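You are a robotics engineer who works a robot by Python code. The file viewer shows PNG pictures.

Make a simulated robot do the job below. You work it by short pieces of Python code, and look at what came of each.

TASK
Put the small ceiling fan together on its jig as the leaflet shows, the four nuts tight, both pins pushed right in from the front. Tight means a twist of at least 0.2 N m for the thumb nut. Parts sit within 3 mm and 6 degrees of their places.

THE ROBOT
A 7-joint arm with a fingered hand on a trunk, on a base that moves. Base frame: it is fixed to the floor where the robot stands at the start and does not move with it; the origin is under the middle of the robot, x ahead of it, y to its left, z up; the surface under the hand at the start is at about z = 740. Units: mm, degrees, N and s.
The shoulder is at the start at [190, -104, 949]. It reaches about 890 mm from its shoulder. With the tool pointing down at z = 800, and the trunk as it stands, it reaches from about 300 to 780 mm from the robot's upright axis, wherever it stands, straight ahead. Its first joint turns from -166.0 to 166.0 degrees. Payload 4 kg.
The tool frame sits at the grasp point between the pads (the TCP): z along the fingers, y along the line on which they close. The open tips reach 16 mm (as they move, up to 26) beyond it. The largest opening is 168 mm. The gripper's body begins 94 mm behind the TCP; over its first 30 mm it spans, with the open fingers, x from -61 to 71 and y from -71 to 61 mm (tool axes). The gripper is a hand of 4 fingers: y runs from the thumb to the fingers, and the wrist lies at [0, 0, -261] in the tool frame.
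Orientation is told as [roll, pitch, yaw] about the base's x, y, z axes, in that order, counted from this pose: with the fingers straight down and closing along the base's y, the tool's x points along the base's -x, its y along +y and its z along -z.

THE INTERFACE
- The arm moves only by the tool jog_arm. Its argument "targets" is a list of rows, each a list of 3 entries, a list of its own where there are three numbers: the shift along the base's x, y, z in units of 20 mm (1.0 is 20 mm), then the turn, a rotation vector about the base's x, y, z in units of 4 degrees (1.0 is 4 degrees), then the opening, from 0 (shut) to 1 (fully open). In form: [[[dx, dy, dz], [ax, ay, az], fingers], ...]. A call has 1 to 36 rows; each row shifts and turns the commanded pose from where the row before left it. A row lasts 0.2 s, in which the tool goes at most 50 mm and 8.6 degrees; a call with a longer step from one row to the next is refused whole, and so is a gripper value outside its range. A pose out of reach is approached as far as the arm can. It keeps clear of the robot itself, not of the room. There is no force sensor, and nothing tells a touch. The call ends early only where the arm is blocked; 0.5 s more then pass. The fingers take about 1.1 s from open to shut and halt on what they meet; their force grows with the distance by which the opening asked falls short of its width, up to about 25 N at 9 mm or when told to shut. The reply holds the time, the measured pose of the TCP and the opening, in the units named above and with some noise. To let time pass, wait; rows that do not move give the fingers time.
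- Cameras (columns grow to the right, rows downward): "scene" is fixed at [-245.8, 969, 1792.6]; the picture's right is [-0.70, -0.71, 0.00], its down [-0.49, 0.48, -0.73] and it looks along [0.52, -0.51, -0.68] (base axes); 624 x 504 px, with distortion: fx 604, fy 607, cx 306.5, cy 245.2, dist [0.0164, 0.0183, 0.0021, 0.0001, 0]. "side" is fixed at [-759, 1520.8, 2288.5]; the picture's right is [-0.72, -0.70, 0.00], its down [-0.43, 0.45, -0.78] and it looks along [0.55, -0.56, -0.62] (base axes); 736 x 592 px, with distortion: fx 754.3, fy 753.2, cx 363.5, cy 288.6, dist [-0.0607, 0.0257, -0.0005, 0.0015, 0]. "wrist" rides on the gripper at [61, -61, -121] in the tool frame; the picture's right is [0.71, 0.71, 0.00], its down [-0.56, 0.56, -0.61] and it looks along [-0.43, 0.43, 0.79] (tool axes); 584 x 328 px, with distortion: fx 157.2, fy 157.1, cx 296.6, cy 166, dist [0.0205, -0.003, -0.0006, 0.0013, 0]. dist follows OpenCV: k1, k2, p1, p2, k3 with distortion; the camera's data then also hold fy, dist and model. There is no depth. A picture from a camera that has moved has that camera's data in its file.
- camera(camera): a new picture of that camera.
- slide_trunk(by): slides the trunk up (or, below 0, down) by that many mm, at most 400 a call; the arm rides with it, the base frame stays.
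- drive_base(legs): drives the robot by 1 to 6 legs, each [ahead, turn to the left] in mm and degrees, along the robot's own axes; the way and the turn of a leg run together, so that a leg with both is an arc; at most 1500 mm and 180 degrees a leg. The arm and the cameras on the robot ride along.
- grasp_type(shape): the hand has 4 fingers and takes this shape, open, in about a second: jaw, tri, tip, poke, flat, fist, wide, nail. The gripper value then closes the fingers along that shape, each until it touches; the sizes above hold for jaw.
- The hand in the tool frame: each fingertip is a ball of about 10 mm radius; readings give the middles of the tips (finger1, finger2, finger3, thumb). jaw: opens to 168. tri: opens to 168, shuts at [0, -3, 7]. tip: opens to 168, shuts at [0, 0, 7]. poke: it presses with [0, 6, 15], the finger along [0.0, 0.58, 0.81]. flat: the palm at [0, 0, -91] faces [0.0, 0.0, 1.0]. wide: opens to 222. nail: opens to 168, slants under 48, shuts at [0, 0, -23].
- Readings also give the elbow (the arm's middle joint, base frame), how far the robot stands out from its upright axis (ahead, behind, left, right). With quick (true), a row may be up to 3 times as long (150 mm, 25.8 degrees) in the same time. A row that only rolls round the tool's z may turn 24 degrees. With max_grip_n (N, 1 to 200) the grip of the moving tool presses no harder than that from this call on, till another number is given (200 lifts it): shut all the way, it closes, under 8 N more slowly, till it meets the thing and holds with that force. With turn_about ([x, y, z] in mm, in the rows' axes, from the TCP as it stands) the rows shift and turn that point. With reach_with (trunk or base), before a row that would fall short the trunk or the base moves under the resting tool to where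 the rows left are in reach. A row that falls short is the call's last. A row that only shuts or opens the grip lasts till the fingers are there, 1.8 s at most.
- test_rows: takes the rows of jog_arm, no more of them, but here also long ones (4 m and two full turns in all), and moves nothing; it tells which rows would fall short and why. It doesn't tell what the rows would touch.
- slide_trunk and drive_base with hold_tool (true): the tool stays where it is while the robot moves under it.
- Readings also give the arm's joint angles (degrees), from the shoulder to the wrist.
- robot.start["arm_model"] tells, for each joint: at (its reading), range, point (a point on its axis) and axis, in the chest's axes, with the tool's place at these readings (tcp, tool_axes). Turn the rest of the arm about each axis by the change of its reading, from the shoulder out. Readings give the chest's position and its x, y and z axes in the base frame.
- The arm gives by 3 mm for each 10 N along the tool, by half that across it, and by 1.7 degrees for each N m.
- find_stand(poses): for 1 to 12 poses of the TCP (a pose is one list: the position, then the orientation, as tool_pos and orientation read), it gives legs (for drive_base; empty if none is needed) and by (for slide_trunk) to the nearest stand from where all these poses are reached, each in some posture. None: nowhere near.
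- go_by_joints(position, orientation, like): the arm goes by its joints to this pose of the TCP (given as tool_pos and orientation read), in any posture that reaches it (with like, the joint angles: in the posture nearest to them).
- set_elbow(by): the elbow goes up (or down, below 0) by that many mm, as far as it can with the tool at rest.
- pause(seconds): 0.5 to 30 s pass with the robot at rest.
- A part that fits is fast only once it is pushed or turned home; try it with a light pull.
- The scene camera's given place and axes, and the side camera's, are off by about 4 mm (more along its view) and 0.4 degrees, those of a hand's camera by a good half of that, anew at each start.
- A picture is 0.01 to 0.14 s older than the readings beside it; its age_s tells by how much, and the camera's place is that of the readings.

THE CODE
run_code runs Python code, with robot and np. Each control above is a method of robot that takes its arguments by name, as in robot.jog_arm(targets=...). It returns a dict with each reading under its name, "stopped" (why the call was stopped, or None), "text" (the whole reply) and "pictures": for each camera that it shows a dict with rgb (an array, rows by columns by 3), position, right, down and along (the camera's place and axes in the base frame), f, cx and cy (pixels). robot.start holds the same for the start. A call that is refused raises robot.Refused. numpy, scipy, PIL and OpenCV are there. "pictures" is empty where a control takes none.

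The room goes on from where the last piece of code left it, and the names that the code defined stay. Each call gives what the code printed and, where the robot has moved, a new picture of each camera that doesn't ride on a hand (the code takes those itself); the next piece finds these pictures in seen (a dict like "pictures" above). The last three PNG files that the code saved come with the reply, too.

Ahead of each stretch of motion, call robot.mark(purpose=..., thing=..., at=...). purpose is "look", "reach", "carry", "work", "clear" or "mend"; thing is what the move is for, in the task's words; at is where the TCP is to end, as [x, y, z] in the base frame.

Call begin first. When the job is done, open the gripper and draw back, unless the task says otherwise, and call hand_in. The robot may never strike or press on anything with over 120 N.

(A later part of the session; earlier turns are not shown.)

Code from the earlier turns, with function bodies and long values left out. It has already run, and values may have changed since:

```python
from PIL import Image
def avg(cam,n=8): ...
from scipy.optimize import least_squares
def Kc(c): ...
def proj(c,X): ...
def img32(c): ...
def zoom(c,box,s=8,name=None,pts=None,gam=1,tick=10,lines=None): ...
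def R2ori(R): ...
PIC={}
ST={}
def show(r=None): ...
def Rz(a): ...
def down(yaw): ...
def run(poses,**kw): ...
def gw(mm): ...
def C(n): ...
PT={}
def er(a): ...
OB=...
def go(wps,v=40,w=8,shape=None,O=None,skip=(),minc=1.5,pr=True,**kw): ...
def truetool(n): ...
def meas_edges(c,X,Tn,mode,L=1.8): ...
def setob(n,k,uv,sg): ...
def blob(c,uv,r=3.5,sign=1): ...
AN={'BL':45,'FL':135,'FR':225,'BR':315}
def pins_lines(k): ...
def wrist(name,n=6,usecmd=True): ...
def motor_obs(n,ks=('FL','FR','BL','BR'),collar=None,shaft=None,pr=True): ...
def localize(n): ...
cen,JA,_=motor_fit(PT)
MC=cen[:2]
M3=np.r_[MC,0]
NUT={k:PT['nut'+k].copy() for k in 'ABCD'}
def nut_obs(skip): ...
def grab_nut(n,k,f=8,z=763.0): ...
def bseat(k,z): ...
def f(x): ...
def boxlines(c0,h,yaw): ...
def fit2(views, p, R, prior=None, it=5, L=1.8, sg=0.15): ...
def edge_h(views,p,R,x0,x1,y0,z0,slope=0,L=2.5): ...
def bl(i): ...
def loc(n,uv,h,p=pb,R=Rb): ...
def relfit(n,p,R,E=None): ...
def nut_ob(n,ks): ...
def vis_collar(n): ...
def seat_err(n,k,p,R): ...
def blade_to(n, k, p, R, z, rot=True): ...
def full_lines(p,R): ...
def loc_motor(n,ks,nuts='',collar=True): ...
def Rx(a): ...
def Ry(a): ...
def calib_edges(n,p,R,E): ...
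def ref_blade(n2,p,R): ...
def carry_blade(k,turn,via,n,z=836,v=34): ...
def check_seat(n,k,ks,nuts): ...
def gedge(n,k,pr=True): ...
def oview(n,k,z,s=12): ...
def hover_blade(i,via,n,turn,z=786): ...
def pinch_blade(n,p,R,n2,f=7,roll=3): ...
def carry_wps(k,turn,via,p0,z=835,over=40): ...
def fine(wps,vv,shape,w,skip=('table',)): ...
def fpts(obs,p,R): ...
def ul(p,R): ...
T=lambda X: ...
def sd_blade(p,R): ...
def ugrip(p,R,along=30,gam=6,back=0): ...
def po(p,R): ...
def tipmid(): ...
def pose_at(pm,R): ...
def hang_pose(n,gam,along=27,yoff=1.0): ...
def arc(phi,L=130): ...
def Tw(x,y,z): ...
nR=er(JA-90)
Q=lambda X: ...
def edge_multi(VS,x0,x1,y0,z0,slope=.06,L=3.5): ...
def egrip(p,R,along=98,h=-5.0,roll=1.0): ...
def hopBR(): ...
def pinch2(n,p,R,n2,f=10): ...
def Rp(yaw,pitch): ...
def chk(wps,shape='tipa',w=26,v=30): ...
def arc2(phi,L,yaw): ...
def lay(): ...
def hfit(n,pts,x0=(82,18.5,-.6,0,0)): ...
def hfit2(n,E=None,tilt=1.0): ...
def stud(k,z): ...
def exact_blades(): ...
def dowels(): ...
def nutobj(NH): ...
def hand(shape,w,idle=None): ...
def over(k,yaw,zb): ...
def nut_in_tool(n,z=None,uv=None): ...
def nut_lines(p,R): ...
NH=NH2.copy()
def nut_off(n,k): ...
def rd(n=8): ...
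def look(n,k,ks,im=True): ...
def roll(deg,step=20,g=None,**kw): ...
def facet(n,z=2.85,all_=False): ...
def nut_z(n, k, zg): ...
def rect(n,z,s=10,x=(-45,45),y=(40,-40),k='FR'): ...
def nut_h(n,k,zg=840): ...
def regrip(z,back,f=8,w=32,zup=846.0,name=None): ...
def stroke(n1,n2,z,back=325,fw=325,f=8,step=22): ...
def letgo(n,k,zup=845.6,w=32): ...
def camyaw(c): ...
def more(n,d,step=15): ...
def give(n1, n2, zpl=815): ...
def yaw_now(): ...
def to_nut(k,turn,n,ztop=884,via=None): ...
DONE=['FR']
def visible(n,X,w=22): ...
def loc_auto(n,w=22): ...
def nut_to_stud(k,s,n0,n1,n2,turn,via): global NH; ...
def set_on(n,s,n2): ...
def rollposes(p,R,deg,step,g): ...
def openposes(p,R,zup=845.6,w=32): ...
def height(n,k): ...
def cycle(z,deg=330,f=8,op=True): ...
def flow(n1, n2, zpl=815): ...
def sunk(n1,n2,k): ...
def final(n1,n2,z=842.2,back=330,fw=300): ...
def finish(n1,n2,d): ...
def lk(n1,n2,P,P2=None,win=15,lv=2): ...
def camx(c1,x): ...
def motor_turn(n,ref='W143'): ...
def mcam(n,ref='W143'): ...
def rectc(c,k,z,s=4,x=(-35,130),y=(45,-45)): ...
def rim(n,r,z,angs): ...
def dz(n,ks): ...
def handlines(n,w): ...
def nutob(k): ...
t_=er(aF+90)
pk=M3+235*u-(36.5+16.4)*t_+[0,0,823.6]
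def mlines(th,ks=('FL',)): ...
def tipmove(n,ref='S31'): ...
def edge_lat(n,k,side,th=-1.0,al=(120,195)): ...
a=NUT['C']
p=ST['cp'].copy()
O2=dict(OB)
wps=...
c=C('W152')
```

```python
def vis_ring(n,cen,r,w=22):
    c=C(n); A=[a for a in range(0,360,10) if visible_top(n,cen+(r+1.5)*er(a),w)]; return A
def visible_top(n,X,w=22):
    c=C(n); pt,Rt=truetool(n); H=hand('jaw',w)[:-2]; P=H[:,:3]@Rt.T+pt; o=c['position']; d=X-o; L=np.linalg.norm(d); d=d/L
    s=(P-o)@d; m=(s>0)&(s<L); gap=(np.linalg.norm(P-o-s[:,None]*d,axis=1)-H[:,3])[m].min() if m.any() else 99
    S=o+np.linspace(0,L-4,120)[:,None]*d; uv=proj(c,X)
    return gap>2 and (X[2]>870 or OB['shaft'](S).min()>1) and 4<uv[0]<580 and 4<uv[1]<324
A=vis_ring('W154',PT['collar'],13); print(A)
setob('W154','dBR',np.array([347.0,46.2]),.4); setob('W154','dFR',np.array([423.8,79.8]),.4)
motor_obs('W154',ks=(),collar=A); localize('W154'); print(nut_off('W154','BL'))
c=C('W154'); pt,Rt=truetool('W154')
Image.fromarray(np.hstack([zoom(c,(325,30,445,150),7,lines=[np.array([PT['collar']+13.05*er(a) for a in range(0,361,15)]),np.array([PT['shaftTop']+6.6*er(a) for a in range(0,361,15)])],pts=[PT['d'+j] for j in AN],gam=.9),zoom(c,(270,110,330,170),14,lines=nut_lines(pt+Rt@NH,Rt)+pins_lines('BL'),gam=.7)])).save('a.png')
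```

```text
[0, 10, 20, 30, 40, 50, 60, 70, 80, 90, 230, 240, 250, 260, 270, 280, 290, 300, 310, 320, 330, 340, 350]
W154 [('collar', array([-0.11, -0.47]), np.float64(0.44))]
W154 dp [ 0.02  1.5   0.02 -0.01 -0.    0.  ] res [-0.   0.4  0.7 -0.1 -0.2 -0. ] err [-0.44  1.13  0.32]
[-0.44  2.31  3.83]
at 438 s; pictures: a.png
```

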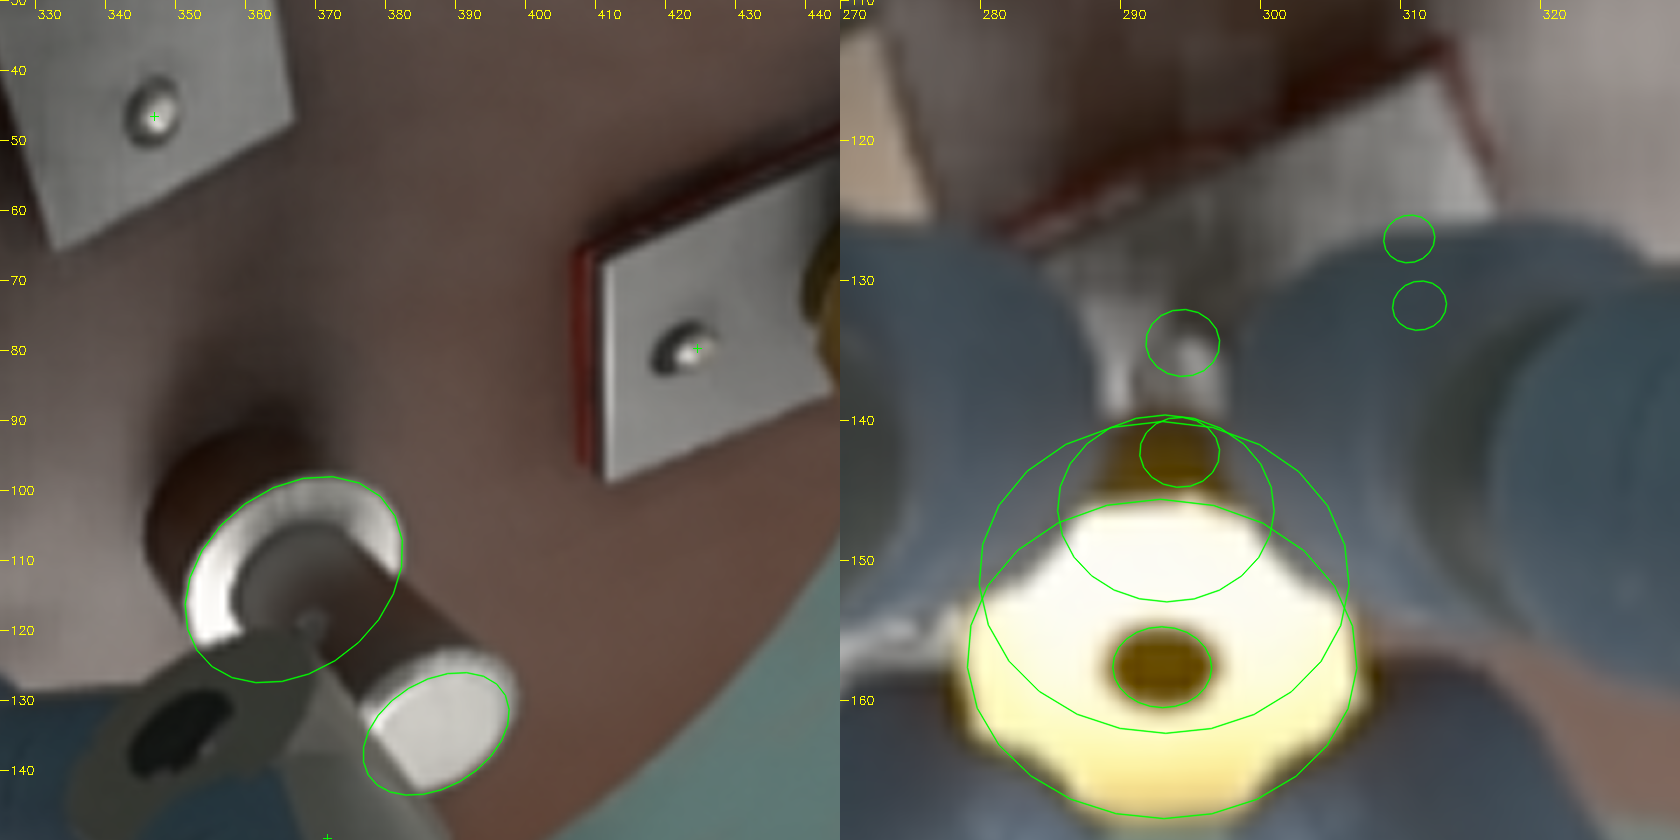

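```python
set_on('W154','BL','W155')
```

```text
t 439.3 pos [732.6, -62.0, 844.6] ori [-0.1, -0.4, 80.0] w 20.5 stop None
   q [57.5, -68.1, 34.2, 100.0, -0.7, 45.6, -158.8] tips [[19.8, -0.3, 6.5], [-0.1, 18.5, 6.9], [-19.6, 0.1, 5.6], [0.3, -19.2, 6.4]] trunk [-569.0, 21.0]
   cmd [733.46 -60.51 842.34] [ 0.  0. 80.] meas-cmd [-0.86 -1.49  2.26]
err [-0.94 -1.15  2.01] nut in tool [-1.01 -0.04  2.28] bottom [ -0.5   -2.31 822.08]
at 439 s; pictures: scene, side, a.png
```

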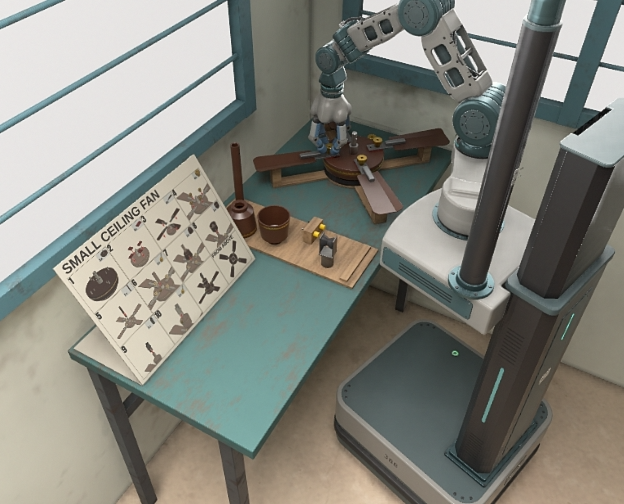

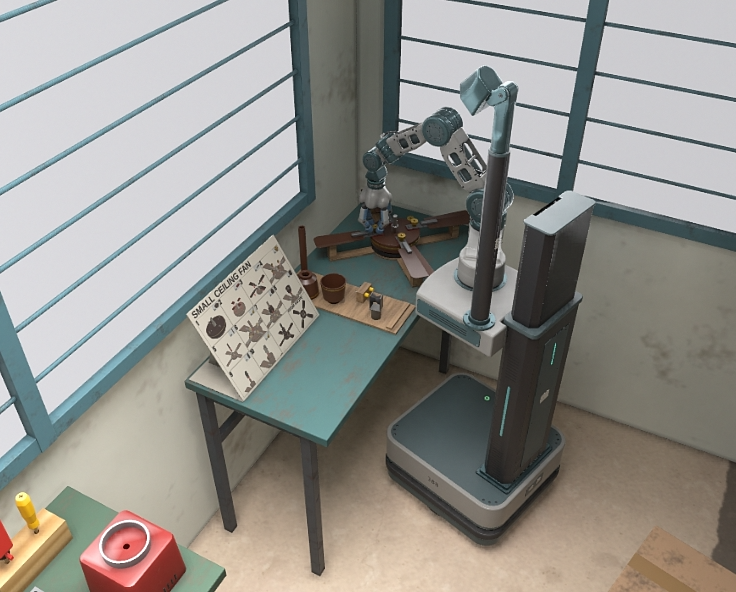

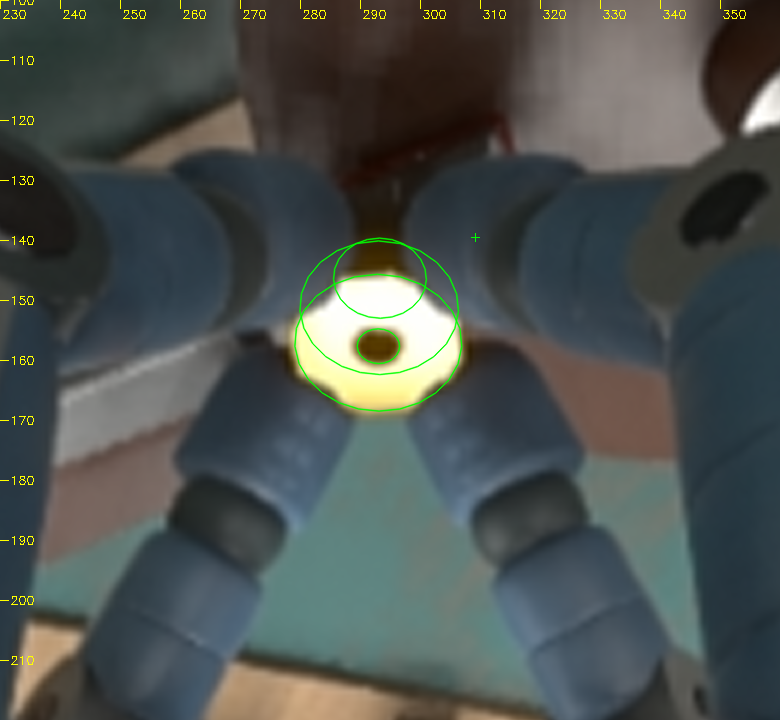

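```python
robot.mark(purpose='work',thing='thumb nut',at=[float(x) for x in stud('BL',842)])
ST['tobj']=None; p=ST['cp']+[0.1,0.7,0.3]; R=ST['cR'].copy()
run([(p,Rz(-6)@R,0.0)]+rollposes(p,Rz(-6)@R,-322,19,0.0)+openposes(p,Rz(-328)@R)); show(); wrist('W156',n=8,usecmd=False); print(nut_in_tool('W156',z=truetool('W156')[0][2]-841.2),facet('W156',5,True))
zoom(C('W156'),(140,10,450,230),4,gam=.8,name='a.png');
```

```text
t 444.6 pos [734.1, -59.6, 845.5] ori [-0.2, -0.2, 112.0] w 30.9 stop None
   q [39.1, -45.9, 27.0, 112.7, -0.3, 40.1, 165.0] tips [[25.5, -0.2, 6.7], [0.0, 25.5, 6.4], [-25.5, 0.3, 7.6], [0.8, -24.8, 7.1]] trunk [-569.0, 21.0]
   cmd [733.56 -59.81 845.6 ] [  0.   0. 112.] meas-cmd [ 0.54  0.21 -0.1 ]
[0.3  0.23 4.24] (np.float64(23.9), np.float64(0.145))
at 445 s; pictures: scene, side, a.png
```

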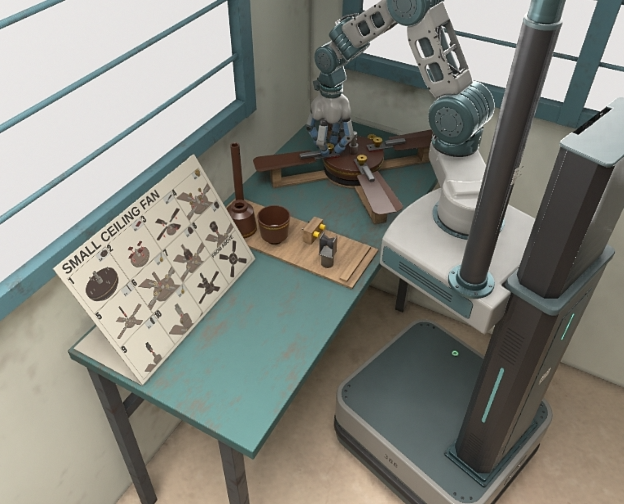

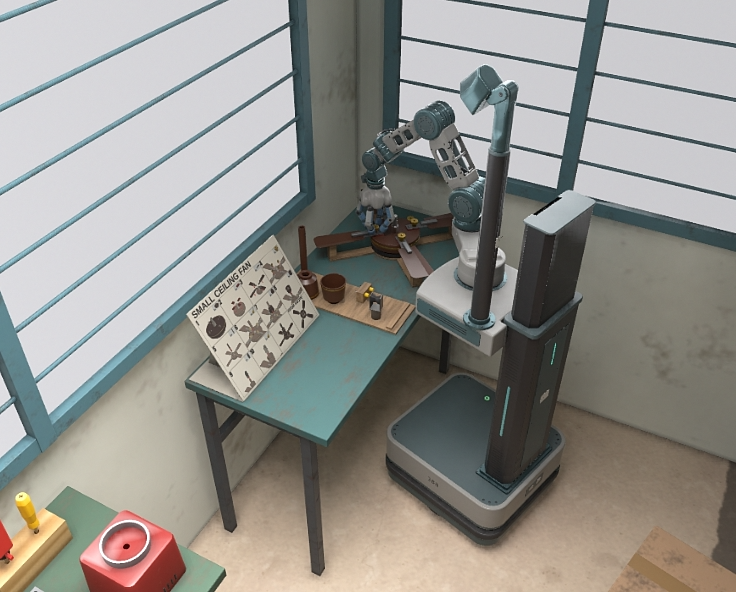

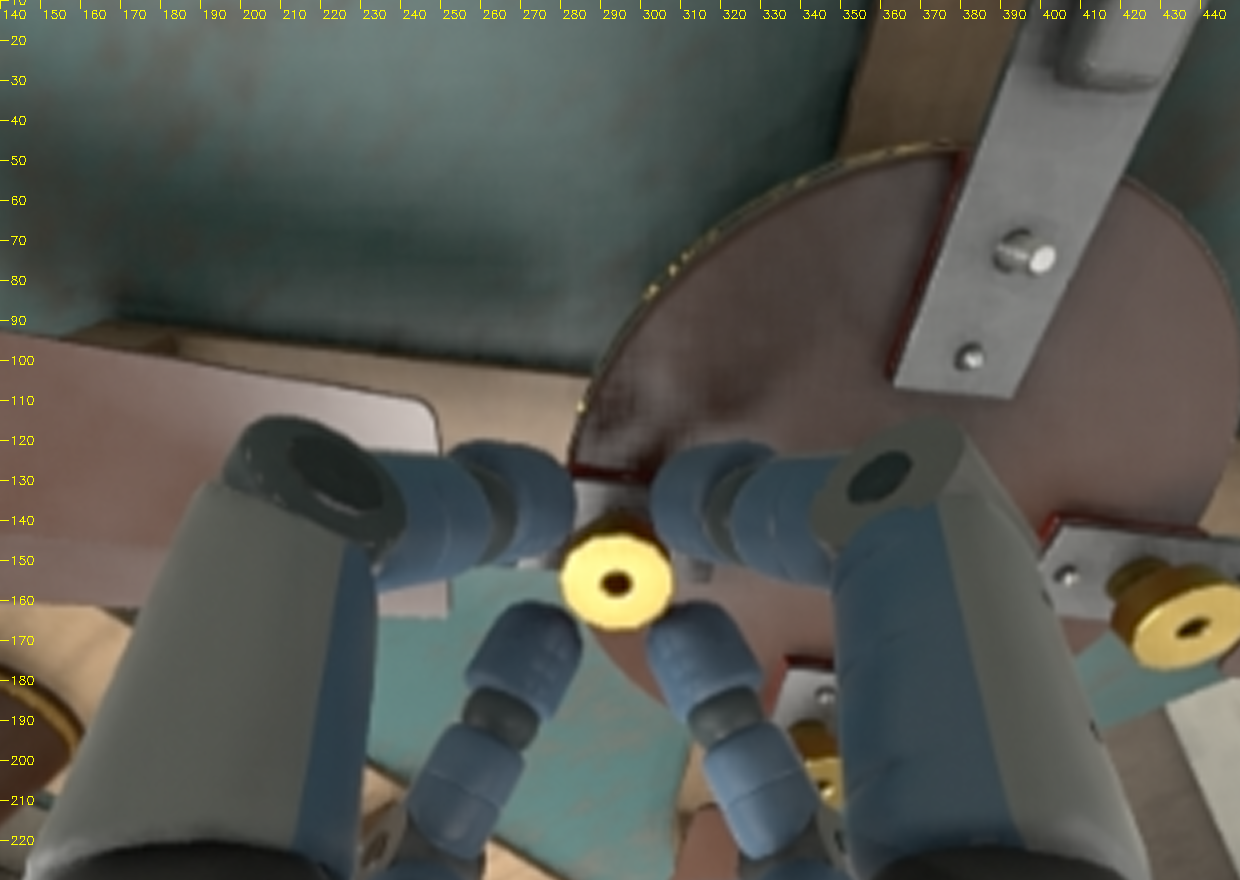

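```python
prev='W156'
for n,z in (('W157',843.8),('W158',843.3),('W159',842.8)):
    cycle(z); wrist(n,n=8,usecmd=False); sunk(prev,n,'BL'); print(facet(n,6,True),ST['r']['time_s'],ST['r']['stopped'],ST['p']-ST['cp']); prev=n
PIC['S35']=avg('scene',12); print([round(edge_lat('S35',k,s,th),2) for k,s,th in (('FL',1,0),('FL',-1,0),('BL',1,-1),('BL',-1,-1))])
zoom(C('W159'),(140,10,450,230),4,gam=.8,name='a.png',lines=full_lines(*bseat('BL',817.6))+full_lines(*bseat('BR',817.6)));
```

```text
W156 W157 sunk 0.81 [ 1.08 -1.39 -0.93  0.23  0.38 -0.03] 13
(np.float64(13.4), np.float64(0.132)) 453.0 None [-0.96 -1.39 -0.1 ]
W157 W158 sunk 0.85 [-0.38  0.51  0.54 -0.18 -0.06 -0.1 ] 15
(np.float64(2.3), np.float64(0.144)) 461.7 None [-1.06 -1.19  0.2 ]
W158 W159 sunk 1.04 [-0.06 -0.09  0.8   0.16 -0.02  0.07] 15
(np.float64(14.6), np.float64(0.15)) 470.3 None [-0.56 -1.79  1.2 ]
[np.float64(0.28), np.float64(0.38), np.float64(-0.9), np.float64(-0.74)]
at 470 s; pictures: scene, side, a.png
```

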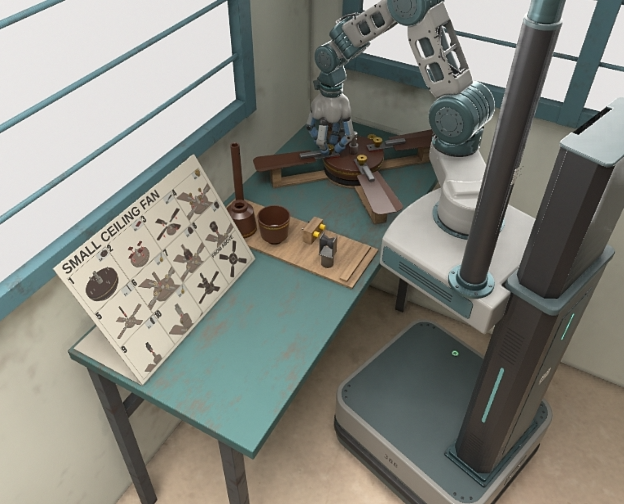

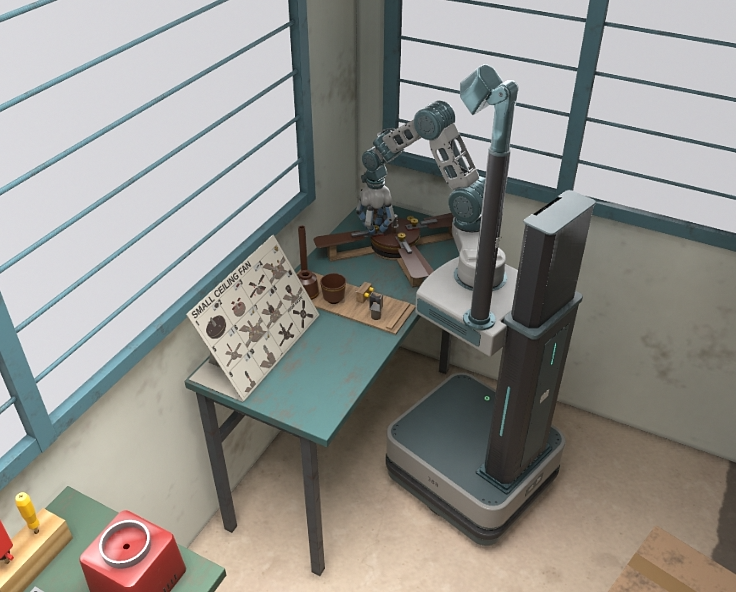

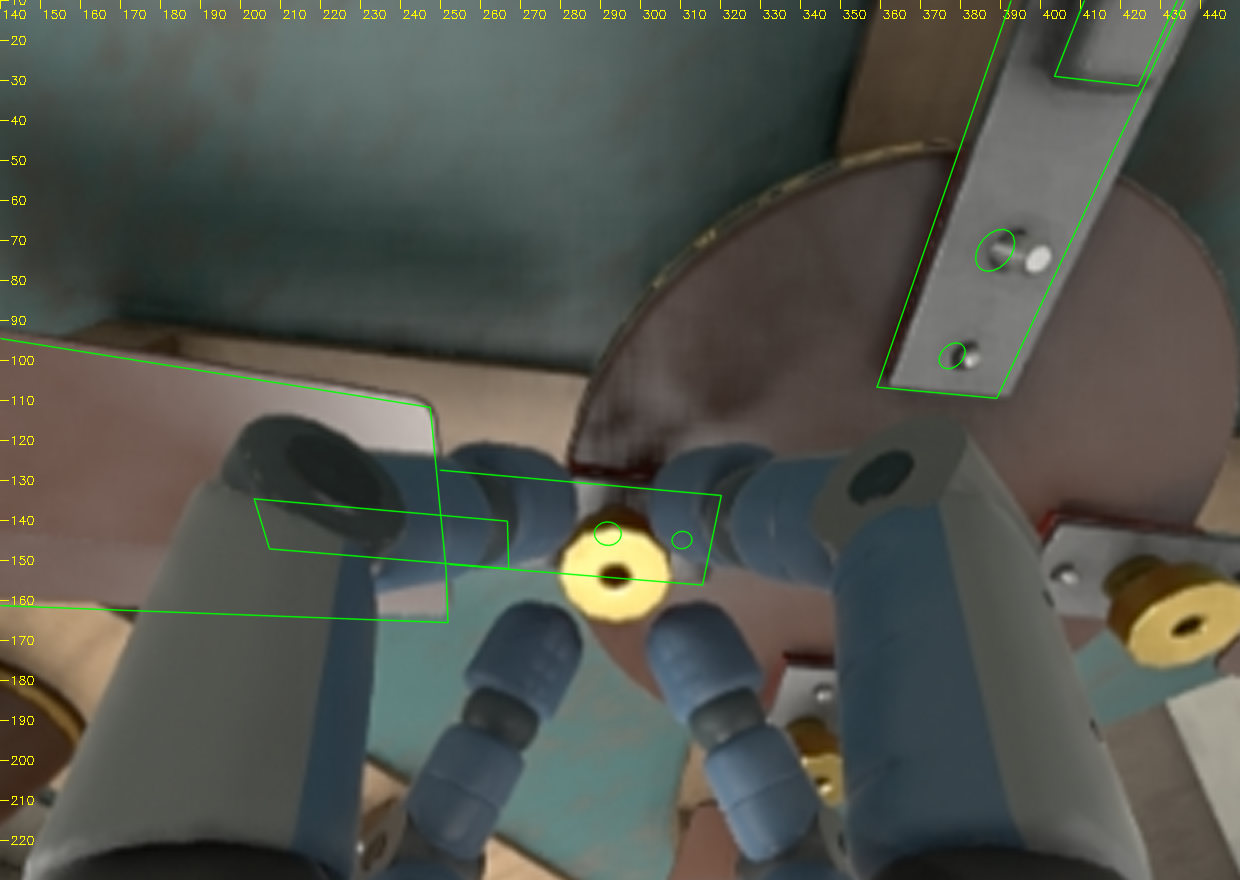

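```python
PIC['S35']=avg('scene',24)
def rimshift(n,ref='S28'):
    # shift of the motor's outline between two scene pictures
    c=C(ref); X=[];Tn=[]
    for z,r,A in ((810.5,88,list(range(100,135,4))+list(range(176,226,4))),(770,84,list(range(80,140,4))+list(range(175,200,4)))):
        for a in A: X.append(M3+r*er(a)+[0,0,z]); Tn.append(er(a+90))
    X=np.array(X); Tn=np.array(Tn); q1,nn=meas_edges(c,X,Tn,['grad']*len(X),2.0); q2,_=meas_edges(C(n),X,Tn,['grad']*len(X),2.0)
    d=((q2-q1)*nn).sum(1); u0=proj(c,X); J=np.c_[((proj(c,X+[1,0,0])-u0)*nn).sum(1),((proj(c,X+[0,1,0])-u0)*nn).sum(1)]
    s=least_squares(lambda x:(J@x-d)/.1,np.zeros(2),loss='cauchy'); return s.x.round(2)
for n in ['S27','S30','S35']: print(n,rimshift(n))
c=dict(PIC['S35']); c['f32']=np.clip(128+(img32(PIC['S35'])-img32(PIC['S28']))*4,0,255)
Image.fromarray(np.hstack([zoom(c,(305,120,405,200),8),zoom(PIC['S35'],(305,120,405,200),8,gam=.7)])).save('a.png')
```

```text
S27 [-0.14 -0.05]
S30 [0.37 0.1 ]
S35 [-0.45 -0.68]
at 470 s; pictures: a.png
```

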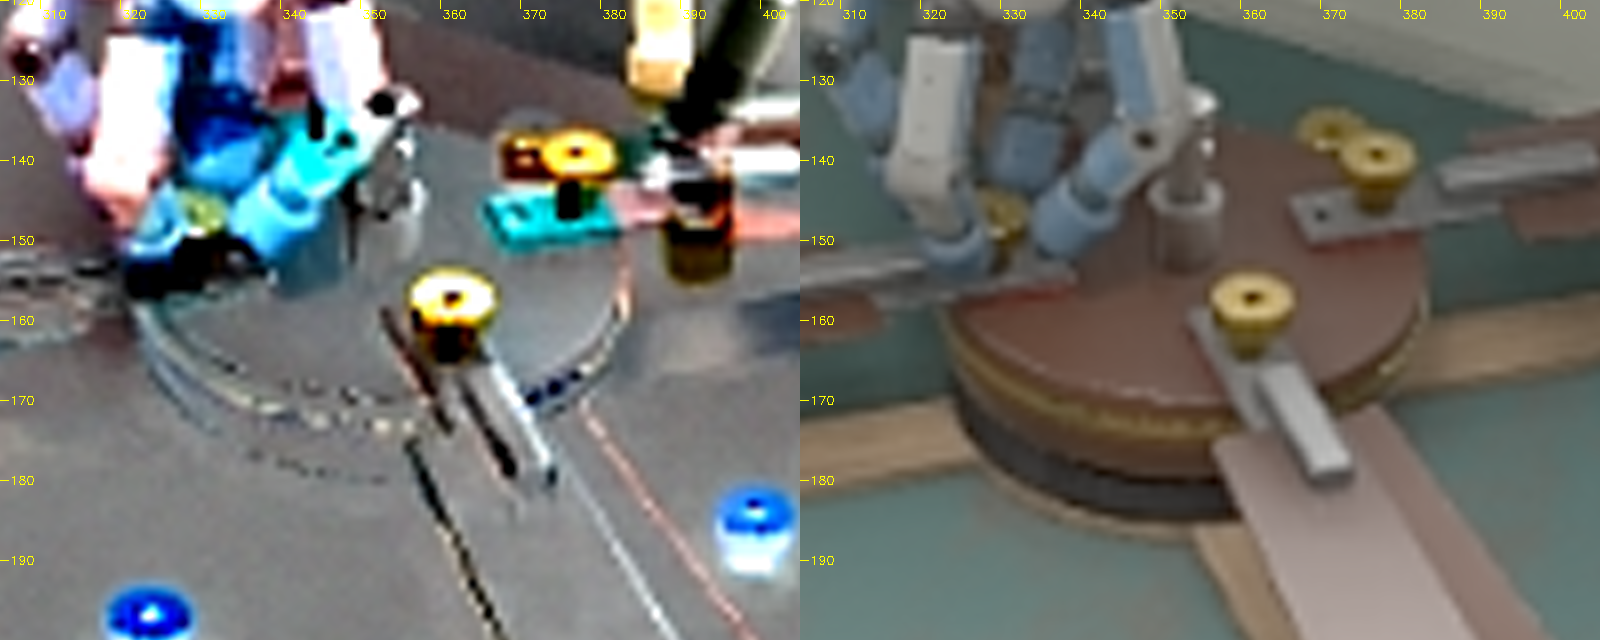

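```python
def final(n1,z=842.4,back=330,fw=330,f=14):
    p=ST['cp'].copy(); R=ST['cR'].copy(); Rb_=Rz(back)@R; q=np.r_[p[:2],z]; f1=fw-110
    fr=rollposes(q,Rb_,-f1,21,0.0)[:-1]; a0=-f1*(1-.5/np.ceil(f1/21)); m=int(np.ceil((fw+a0)/12))
    fr+=[(q,Rz(a)@Rb_,0.0) for a in np.linspace(a0,-fw,m+1)[1:]]
    run(rollposes(p,R,back,23.6,ST['g']))
    run([(q,Rb_,ST['g']),(q,Rb_,0.0)]+fr,max_grip_n=f)
    wrist(n1,usecmd=False); r=ST['r']; print(n1,'t',r['time_s'],'yaw lag',round((r['orientation'][2]-R2ori(ST['cR'])[2]+180)%360-180,2),'pos-cmd',ST['p']-ST['cp'],'w',r['grip_width'],'j7',r['joint angles'][6],r['fingertips'],facet(n1))
final('W160')
zoom(C('W160'),(258,120,331,185),8,gam=.9,name='a.png');
```

```text
W160 t 479.6 yaw lag 0.1 pos-cmd [ 0.64 -0.09 -0.5 ] w 25.2 j7 165.3 [[20.9, -0.1, 5.7], [-0.2, 20.8, 5.8], [-18.7, 0.6, 5.0], [0.9, -19.5, 4.9]] (np.float64(22.5), np.float64(0.121))
at 480 s; pictures: scene, side, a.png
```

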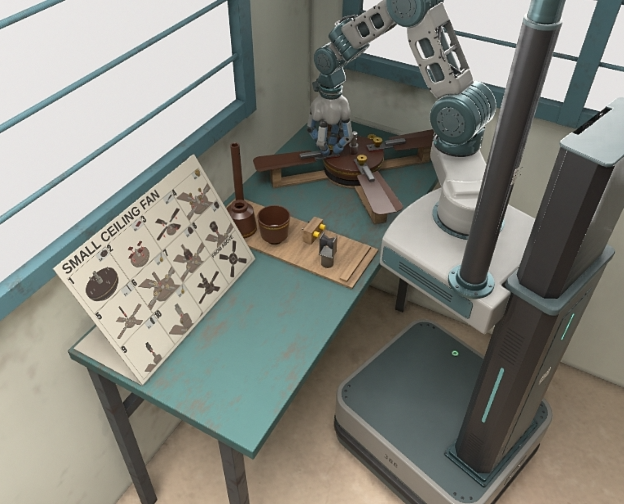

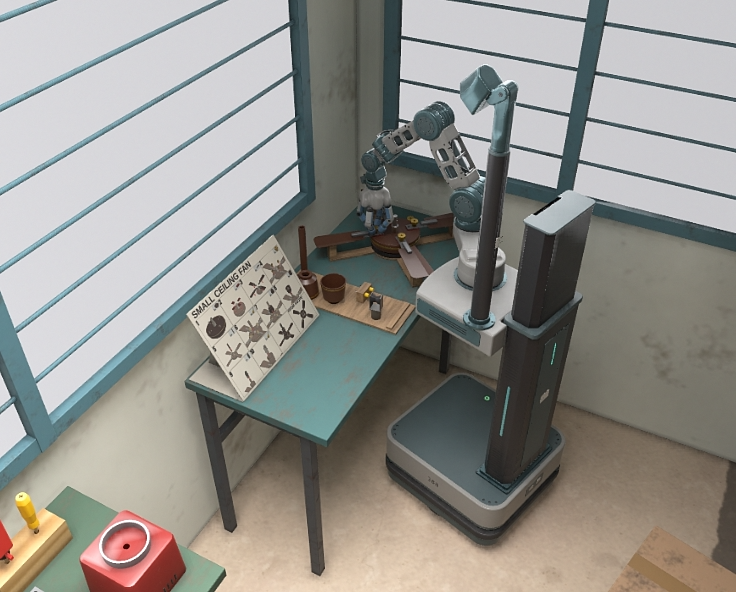

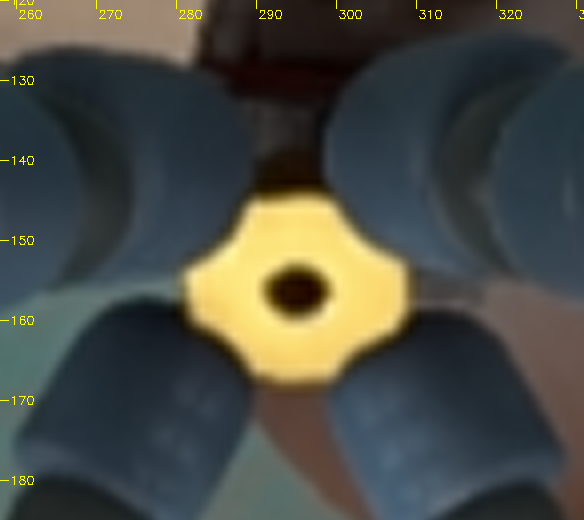

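```python
for n in ['W156','W157','W158','W159']: print(n,give('W160',n))
print(give('W145','W146'),give('W134','W135'))
```

```text
W156 (array([ 0.01, -0.03, -0.26, -1.01, -0.89,  3.63]), 91)
W157 (array([ 0.16,  0.25, -0.27, -0.75, -2.02,  3.07]), 91)
W158 (array([ 0.  ,  0.21, -0.41, -0.85, -1.68,  3.55]), 91)
W159 (array([ 0.2 ,  0.17, -0.36, -0.93, -1.64,  4.77]), 91)
(array([-0.35,  0.14, -1.6 , -1.52, -3.57,  0.49]), 109) (array([-0.04, -0.34, -0.99,  0.67, -0.24,  0.26]), 57)
at 480 s; pictures: none, as the robot has not moved
```

```python
def nip(n1,refs,back=20,f=24,z=841.6,fw=None):
    p=ST['cp'].copy(); R=ST['cR'].copy(); Rb_=Rz(back)@R; q=np.r_[p[:2],z]; fw=back if fw is None else fw
    run([(p,R,gw(33)),(p,Rz(back/2)@R,gw(33)),(q,Rz(back/2+4)@R,gw(33)),(q,Rb_,gw(33)),(q,Rb_,gw(33)),(q,Rb_,0.0),(q,Rb_,0.0),(q,Rb_,0.0)]+[(q,Rz(-a)@Rb_,0.0) for a in np.linspace(0,fw,4)[1:]],max_grip_n=f)
    wrist(n1,usecmd=False); show(); print(facet(n1),[round(-give(n1,n)[0][2]/1.7,2) for n in refs])
nip('W161',['W156','W157','W158','W159'])
zoom(C('W161'),(258,120,331,185),8,gam=.9,name='a.png');
```

```text
t 483.1 pos [734.3, -60.4, 841.2] ori [0.3, -0.3, 113.2] w 25.8 stop None
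   q [39.1, -45.8, 28.2, 112.0, -0.3, 40.1, 163.8] tips [[19.2, -0.2, 5.0], [-0.6, 19.9, 6.3], [-19.1, -0.2, 4.4], [-0.8, -17.3, 5.5]] trunk [-569.0, 21.0]
   cmd [733.56 -59.81 841.6 ] [  0.   0. 112.] meas-cmd [ 0.74 -0.59 -0.4 ]
(np.float64(10.5), np.float64(0.112)) [np.float64(0.74), np.float64(0.75), np.float64(0.84), np.float64(0.8)]
at 483 s; pictures: scene, side, a.png
```

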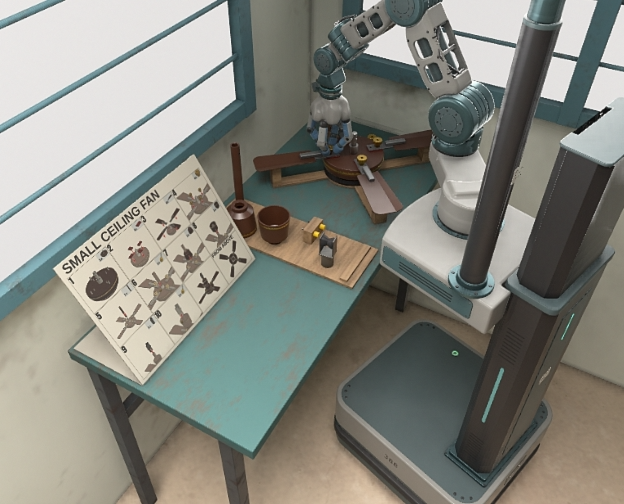

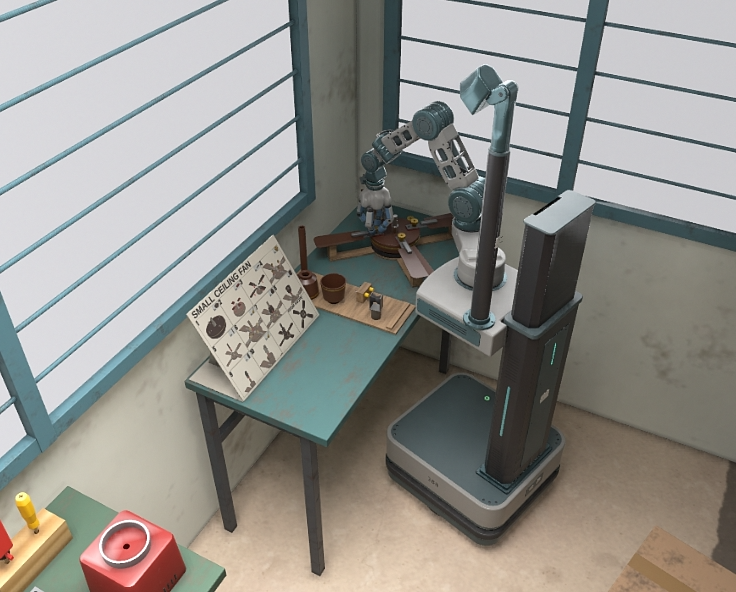

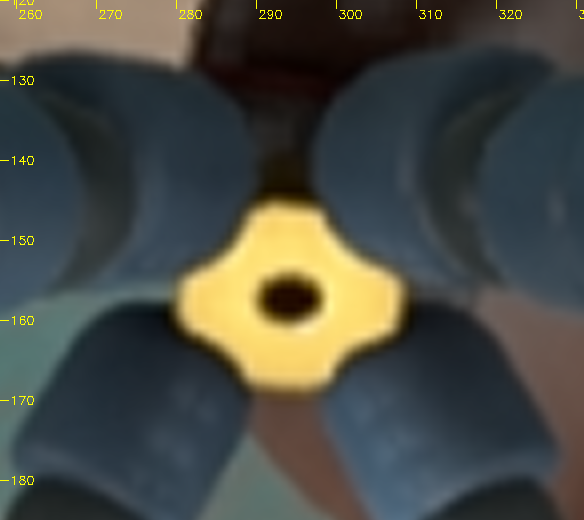

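```python
p=ST['cp'].copy(); R=ST['cR'].copy(); run([(p,R,gw(34))]); wrist('W162',usecmd=False); print(give('W161','W162'))
DONE.append('BL'); OB['nBL']=nutob('BL'); ST['held']=None
a=NUT['D']; O2=dict(OB); O2.update(nut_obs('D')); inw=er(106.66)
robot.mark(purpose='reach',thing='thumb nut',at=[float(a[0]),float(a[1]),765.])
wps=[(p+[0,0,14],None,gw(36)),(p+[6,0,40],6,gw(38)),(np.array([778,-130,892.]),40,None),(np.r_[a[:2],868]+18*inw,70,None),(np.r_[a[:2],835]+9*inw,down(-118.3),None),(np.r_[a[:2],798]+7*inw,None,None),(np.r_[a[:2],784]+1*inw,None,None)]
print(fine(wps,[10,20,36,36,20,20,10],'jaw',38))
go(wps,v=[10,20,36,36,20,20,10],w=8.5,shape='jaw',O=O2,minc=-.5); wrist('W163'); c=C('W163')
zoom(c,(220,90,370,210),5,lines=[np.array([NUT['D']+13*er(t) for t in range(0,361,15)])],gam=.7,name='a.png');
```

```text
(array([-0.03, -0.16, -1.35, -0.92, -0.99,  0.73]), 93)
{'nBL': 2.9, 'shaft': 16.5, 'bladeBR': 11.3, 'stud3': 35.7, 'sillR': 13.2}
clearance (np.float64(1.0), 'nBL', 0)
t 489.0 pos [759.8, -278.5, 784.2] ori [0.0, -0.3, -118.6] w 36.9 stop None
   q [59.7, -42.6, 50.8, 84.3, 0.4, 44.9, 11.2] tips [[28.6, -0.2, 7.0], [-0.1, 28.0, 5.7], [-27.5, -0.4, 7.0], [0.6, -27.7, 6.9]] trunk [-569.0, 21.0]
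   cmd [ 759.21 -277.84  784.  ] [   0.     0.  -118.3] meas-cmd [ 0.59 -0.66  0.2 ]
at 489 s; pictures: scene, side, a.png
```

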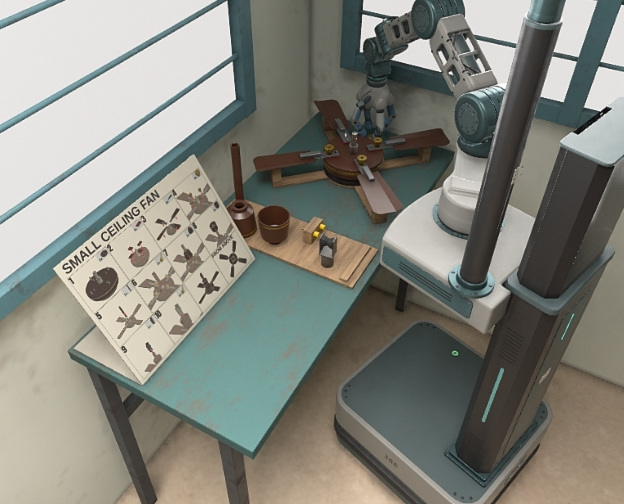

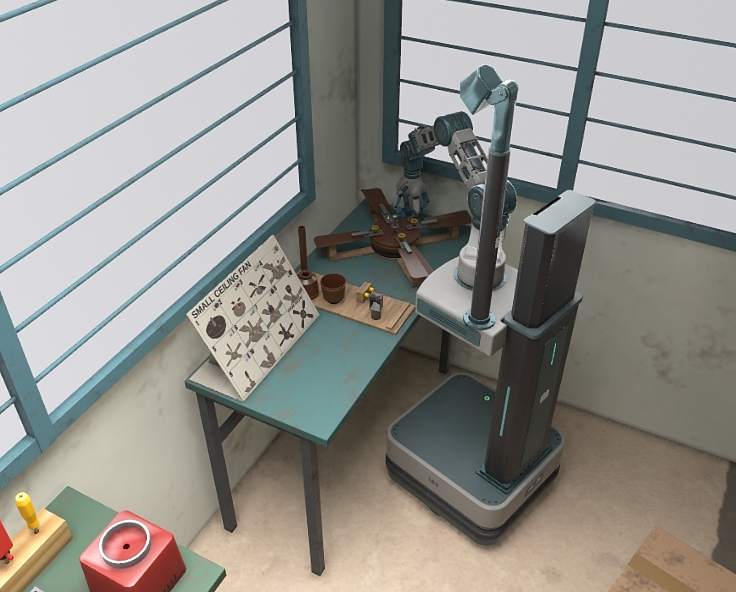

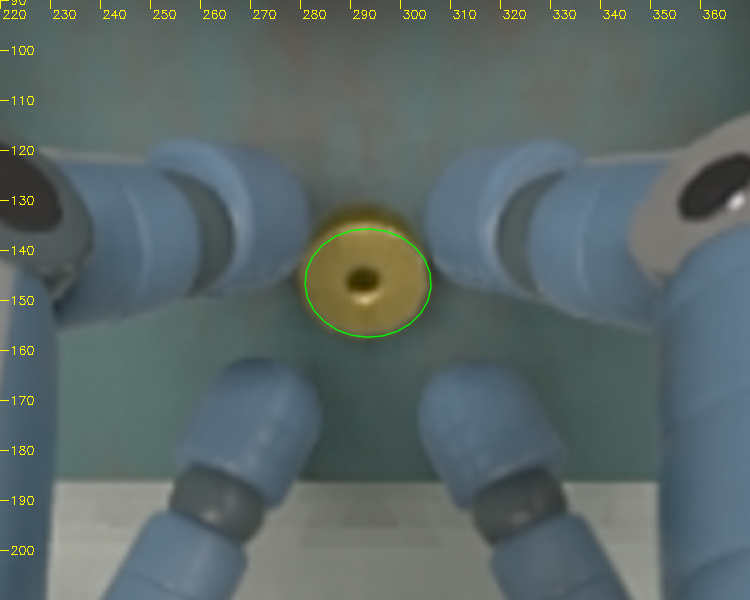

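```python
M0=M3.copy(); dM=np.array([-0.6,-1.2,0]); M3=M3+dM; MC=np.array(MC,float)+dM[:len(MC)]
for k in ['shaftTop','collar']+['d'+j for j in AN]+['s'+j for j in AN]: PT[k]=PT[k]+dM
def Tw(x,y,z): return M0+Rz(JA)@np.array([x,y,0.])+[0,0,z]
T=lambda X:(Rz(JA).T@(X-M0)).round(1)
OB['wallR']=lambda X:247-(X-M0)@nR
k='D'; s='BR'; turn=180
grab_nut('W163',k,f=8,z=765.0); wrist('W164'); pt,Rt=truetool('W164'); NH=np.array([0,0,pt[2]-762.6]); NH=nut_in_tool('W164'); print('nut in tool',NH)
ST['tobj']=nutobj(NH); ST['held']=22; del NUT[k]
Rh=Rz(turn)@ST['cR']; ph=stud(s,832.5)-Rh@(NH+[0,0,20])+[0,0.3,0]
robot.mark(purpose='carry',thing='thumb nut',at=[float(x) for x in ph-[0,0,11]])
p=ST['cp'].copy()
wps=[(p+[0,0,12],None,None),(p+[0,0,32]+8*inw,None,None),(p+[0,0,84]+10*inw,None,None),(np.array([762,-225,880.]),60,None),(ph+[0,0,18],102,None),(ph+[0,0,6],18,None),(ph,None,None)]
print(fine(wps,[10,24,30,30,30,10,5],'jaw',22))
go(wps,v=[10,24,30,30,30,10,5],w=8.5,shape='jaw',skip=('table',),minc=1); wrist('W165'); NH=nut_in_tool('W165'); print(NH,ST['r']["joints allow a turn about the tool's z of"])
c=C('W165'); pt,Rt=truetool('W165')
zoom(c,(140,10,500,230),4,lines=nut_lines(pt+Rt@NH,Rt)+full_lines(*bseat(s,817.6))+[np.array([PT['collar']+13.05*er(a) for a in range(0,361,15)])],pts=[PT['d'+j] for j in AN],gam=.8,name='a.png');
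```

```text
t 491.2 pos [758.2, -279.1, 765.3] ori [0.0, -0.3, -118.6] w 22.6 stop None
   q [59.5, -42.2, 53.2, 84.3, 0.4, 42.5, 11.1] tips [[19.7, -0.1, 6.5], [0.2, 22.3, 5.6], [-20.1, 0.1, 6.4], [-0.3, -19.1, 6.2]] trunk [-569.0, 21.0]
   cmd [ 758.05 -278.27  764.85] [   0.     0.  -118.3] meas-cmd [ 0.15 -0.83  0.45]
nut in tool [0.08 1.16 2.9 ]
{'bladeBR': 11.2, 'sillR': 15.0, 'stud3': 2.5}
clearance (np.float64(2.5), 'stud3', 79)
t 497.3 pos [763.1, -158.7, 854.8] ori [0.1, -0.5, 61.3] w 22.9 stop None
   q [66.4, -65.2, 41.6, 84.9, -0.7, 53.5, -152.0] tips [[19.7, -0.1, 6.5], [-0.5, 21.5, 5.4], [-19.8, 0.3, 7.0], [-0.3, -19.1, 6.2]] trunk [-569.0, 21.0]
   cmd [ 762.88 -157.26  855.4 ] [ 0.   0.  61.7] meas-cmd [ 0.22 -1.44 -0.6 ]
[-0.32  0.96  2.9 ] [330.0, -20.0]
at 497 s; pictures: scene, side, a.png
```

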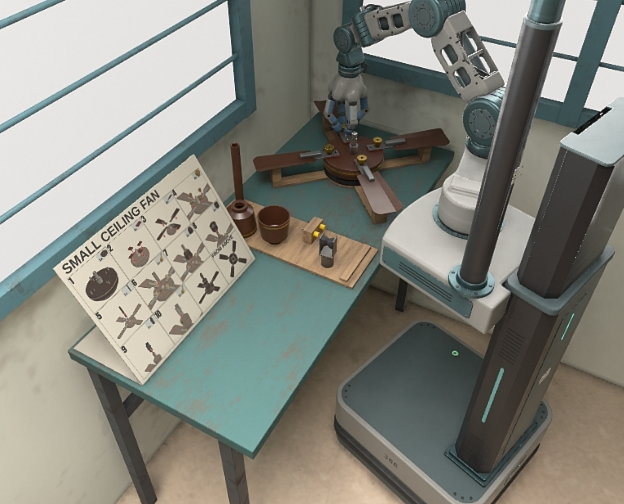

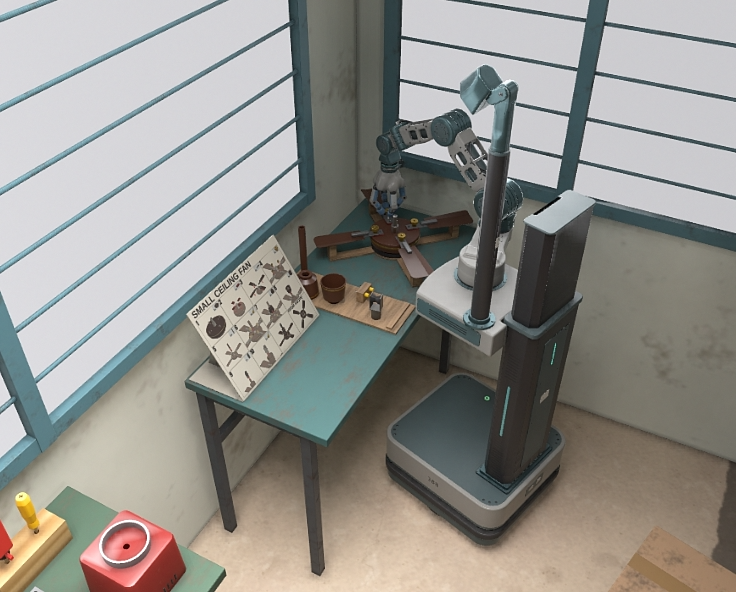

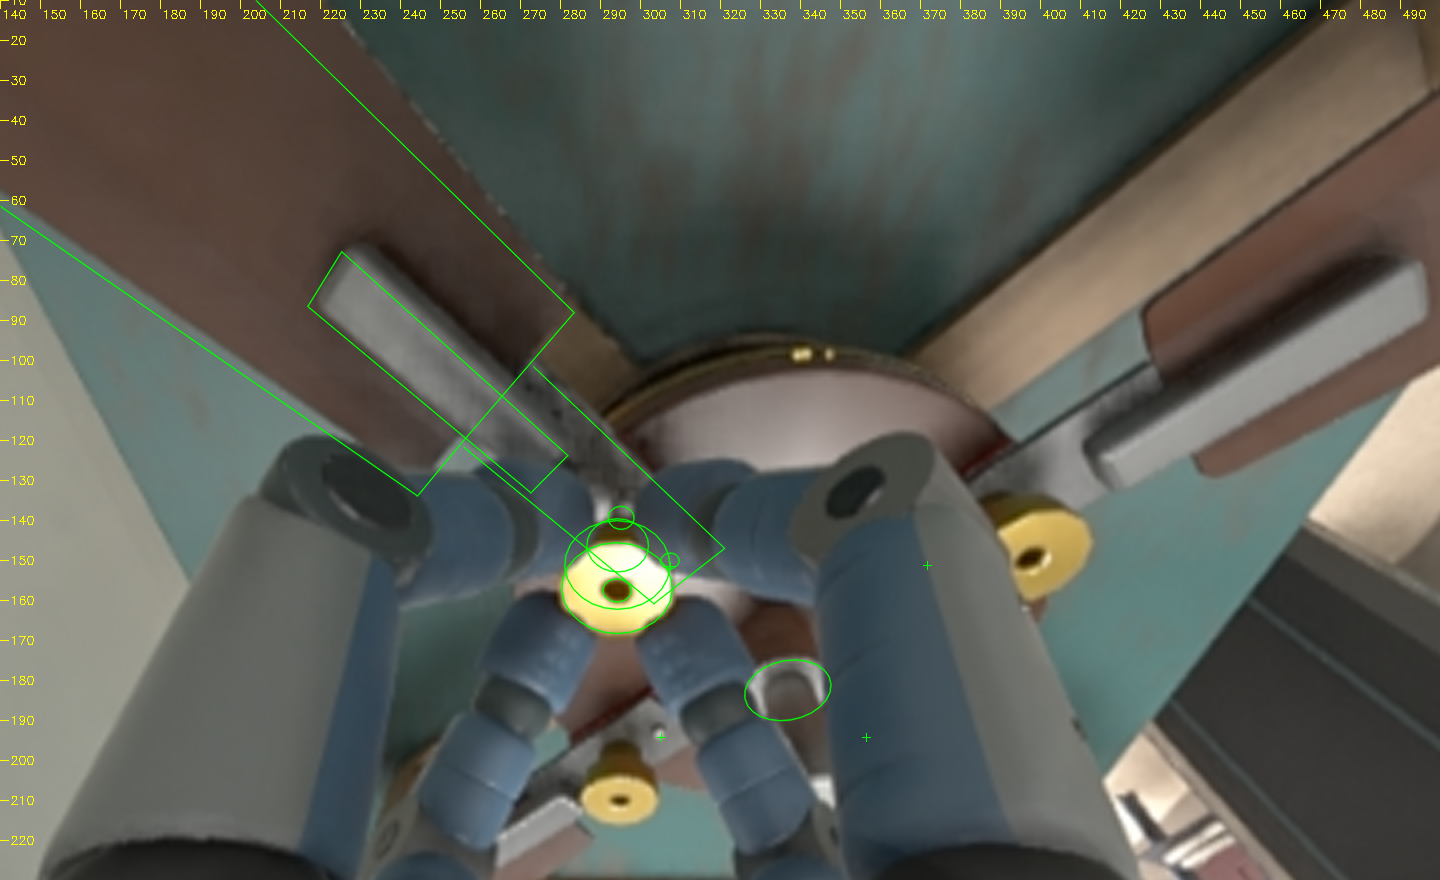

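```python
n='W165'; c=C(n)
for k in AN: PT['N'+k]=stud(k,837.9)
A=vis_ring(n,PT['collar'],13); A=[a for a in A if np.cos(np.radians(a+50))>0.1]; print(A)
motor_obs(n,ks=('BL',),collar=A)
for k,r in (('BL',3.6),('FR',5.5)):
    uv=proj(c,PT['N'+k]); b=blob(c,uv,r,-1); print(k,b-uv); setob(n,'N'+k,b,.4)
localize(n); print(nut_off(n,'BR'))
c=C(n); Image.fromarray(np.vstack([np.hstack([rectc(c,k,z,s=4,x=(-5,200),y=(45,-45)) for k in ('BR','FR')]) for z in (827.6,817.4)])).save('a.png')
PIC['S36']=avg('scene',12); print([(k,round(edge_lat('S36',k,s,th),2)) for k,s,th in (('FR',1,-1.5),('FR',-1,-1.5),('FL',1,0),('FL',-1,0),('BL',1,-1),('BL',-1,-1))])
```

```text
[290, 300, 310, 320, 330]
W165 [('BL', array([-0.44, -0.61])), ('collar', array([ 0.78, -0.82]), np.float64(0.09))]
BL [-0.53 -0.31]
FR [0.47 0.43]
W165 dp [-0.42  0.36  0.16 -0.03 -0.01 -0.02] res [ 0.2  0.2  0.   0.1  0.3 -0.1 -0.7 -1. ] err [-0.15  0.04 -0.08]
[0.24 0.77 3.43]
[('FR', np.float64(-1.11)), ('FR', np.float64(-1.94)), ('FL', np.float64(-0.07)), ('FL', np.float64(0.08)), ('BL', np.float64(-1.05)), ('BL', np.float64(-0.84))]
at 497 s; pictures: a.png
```

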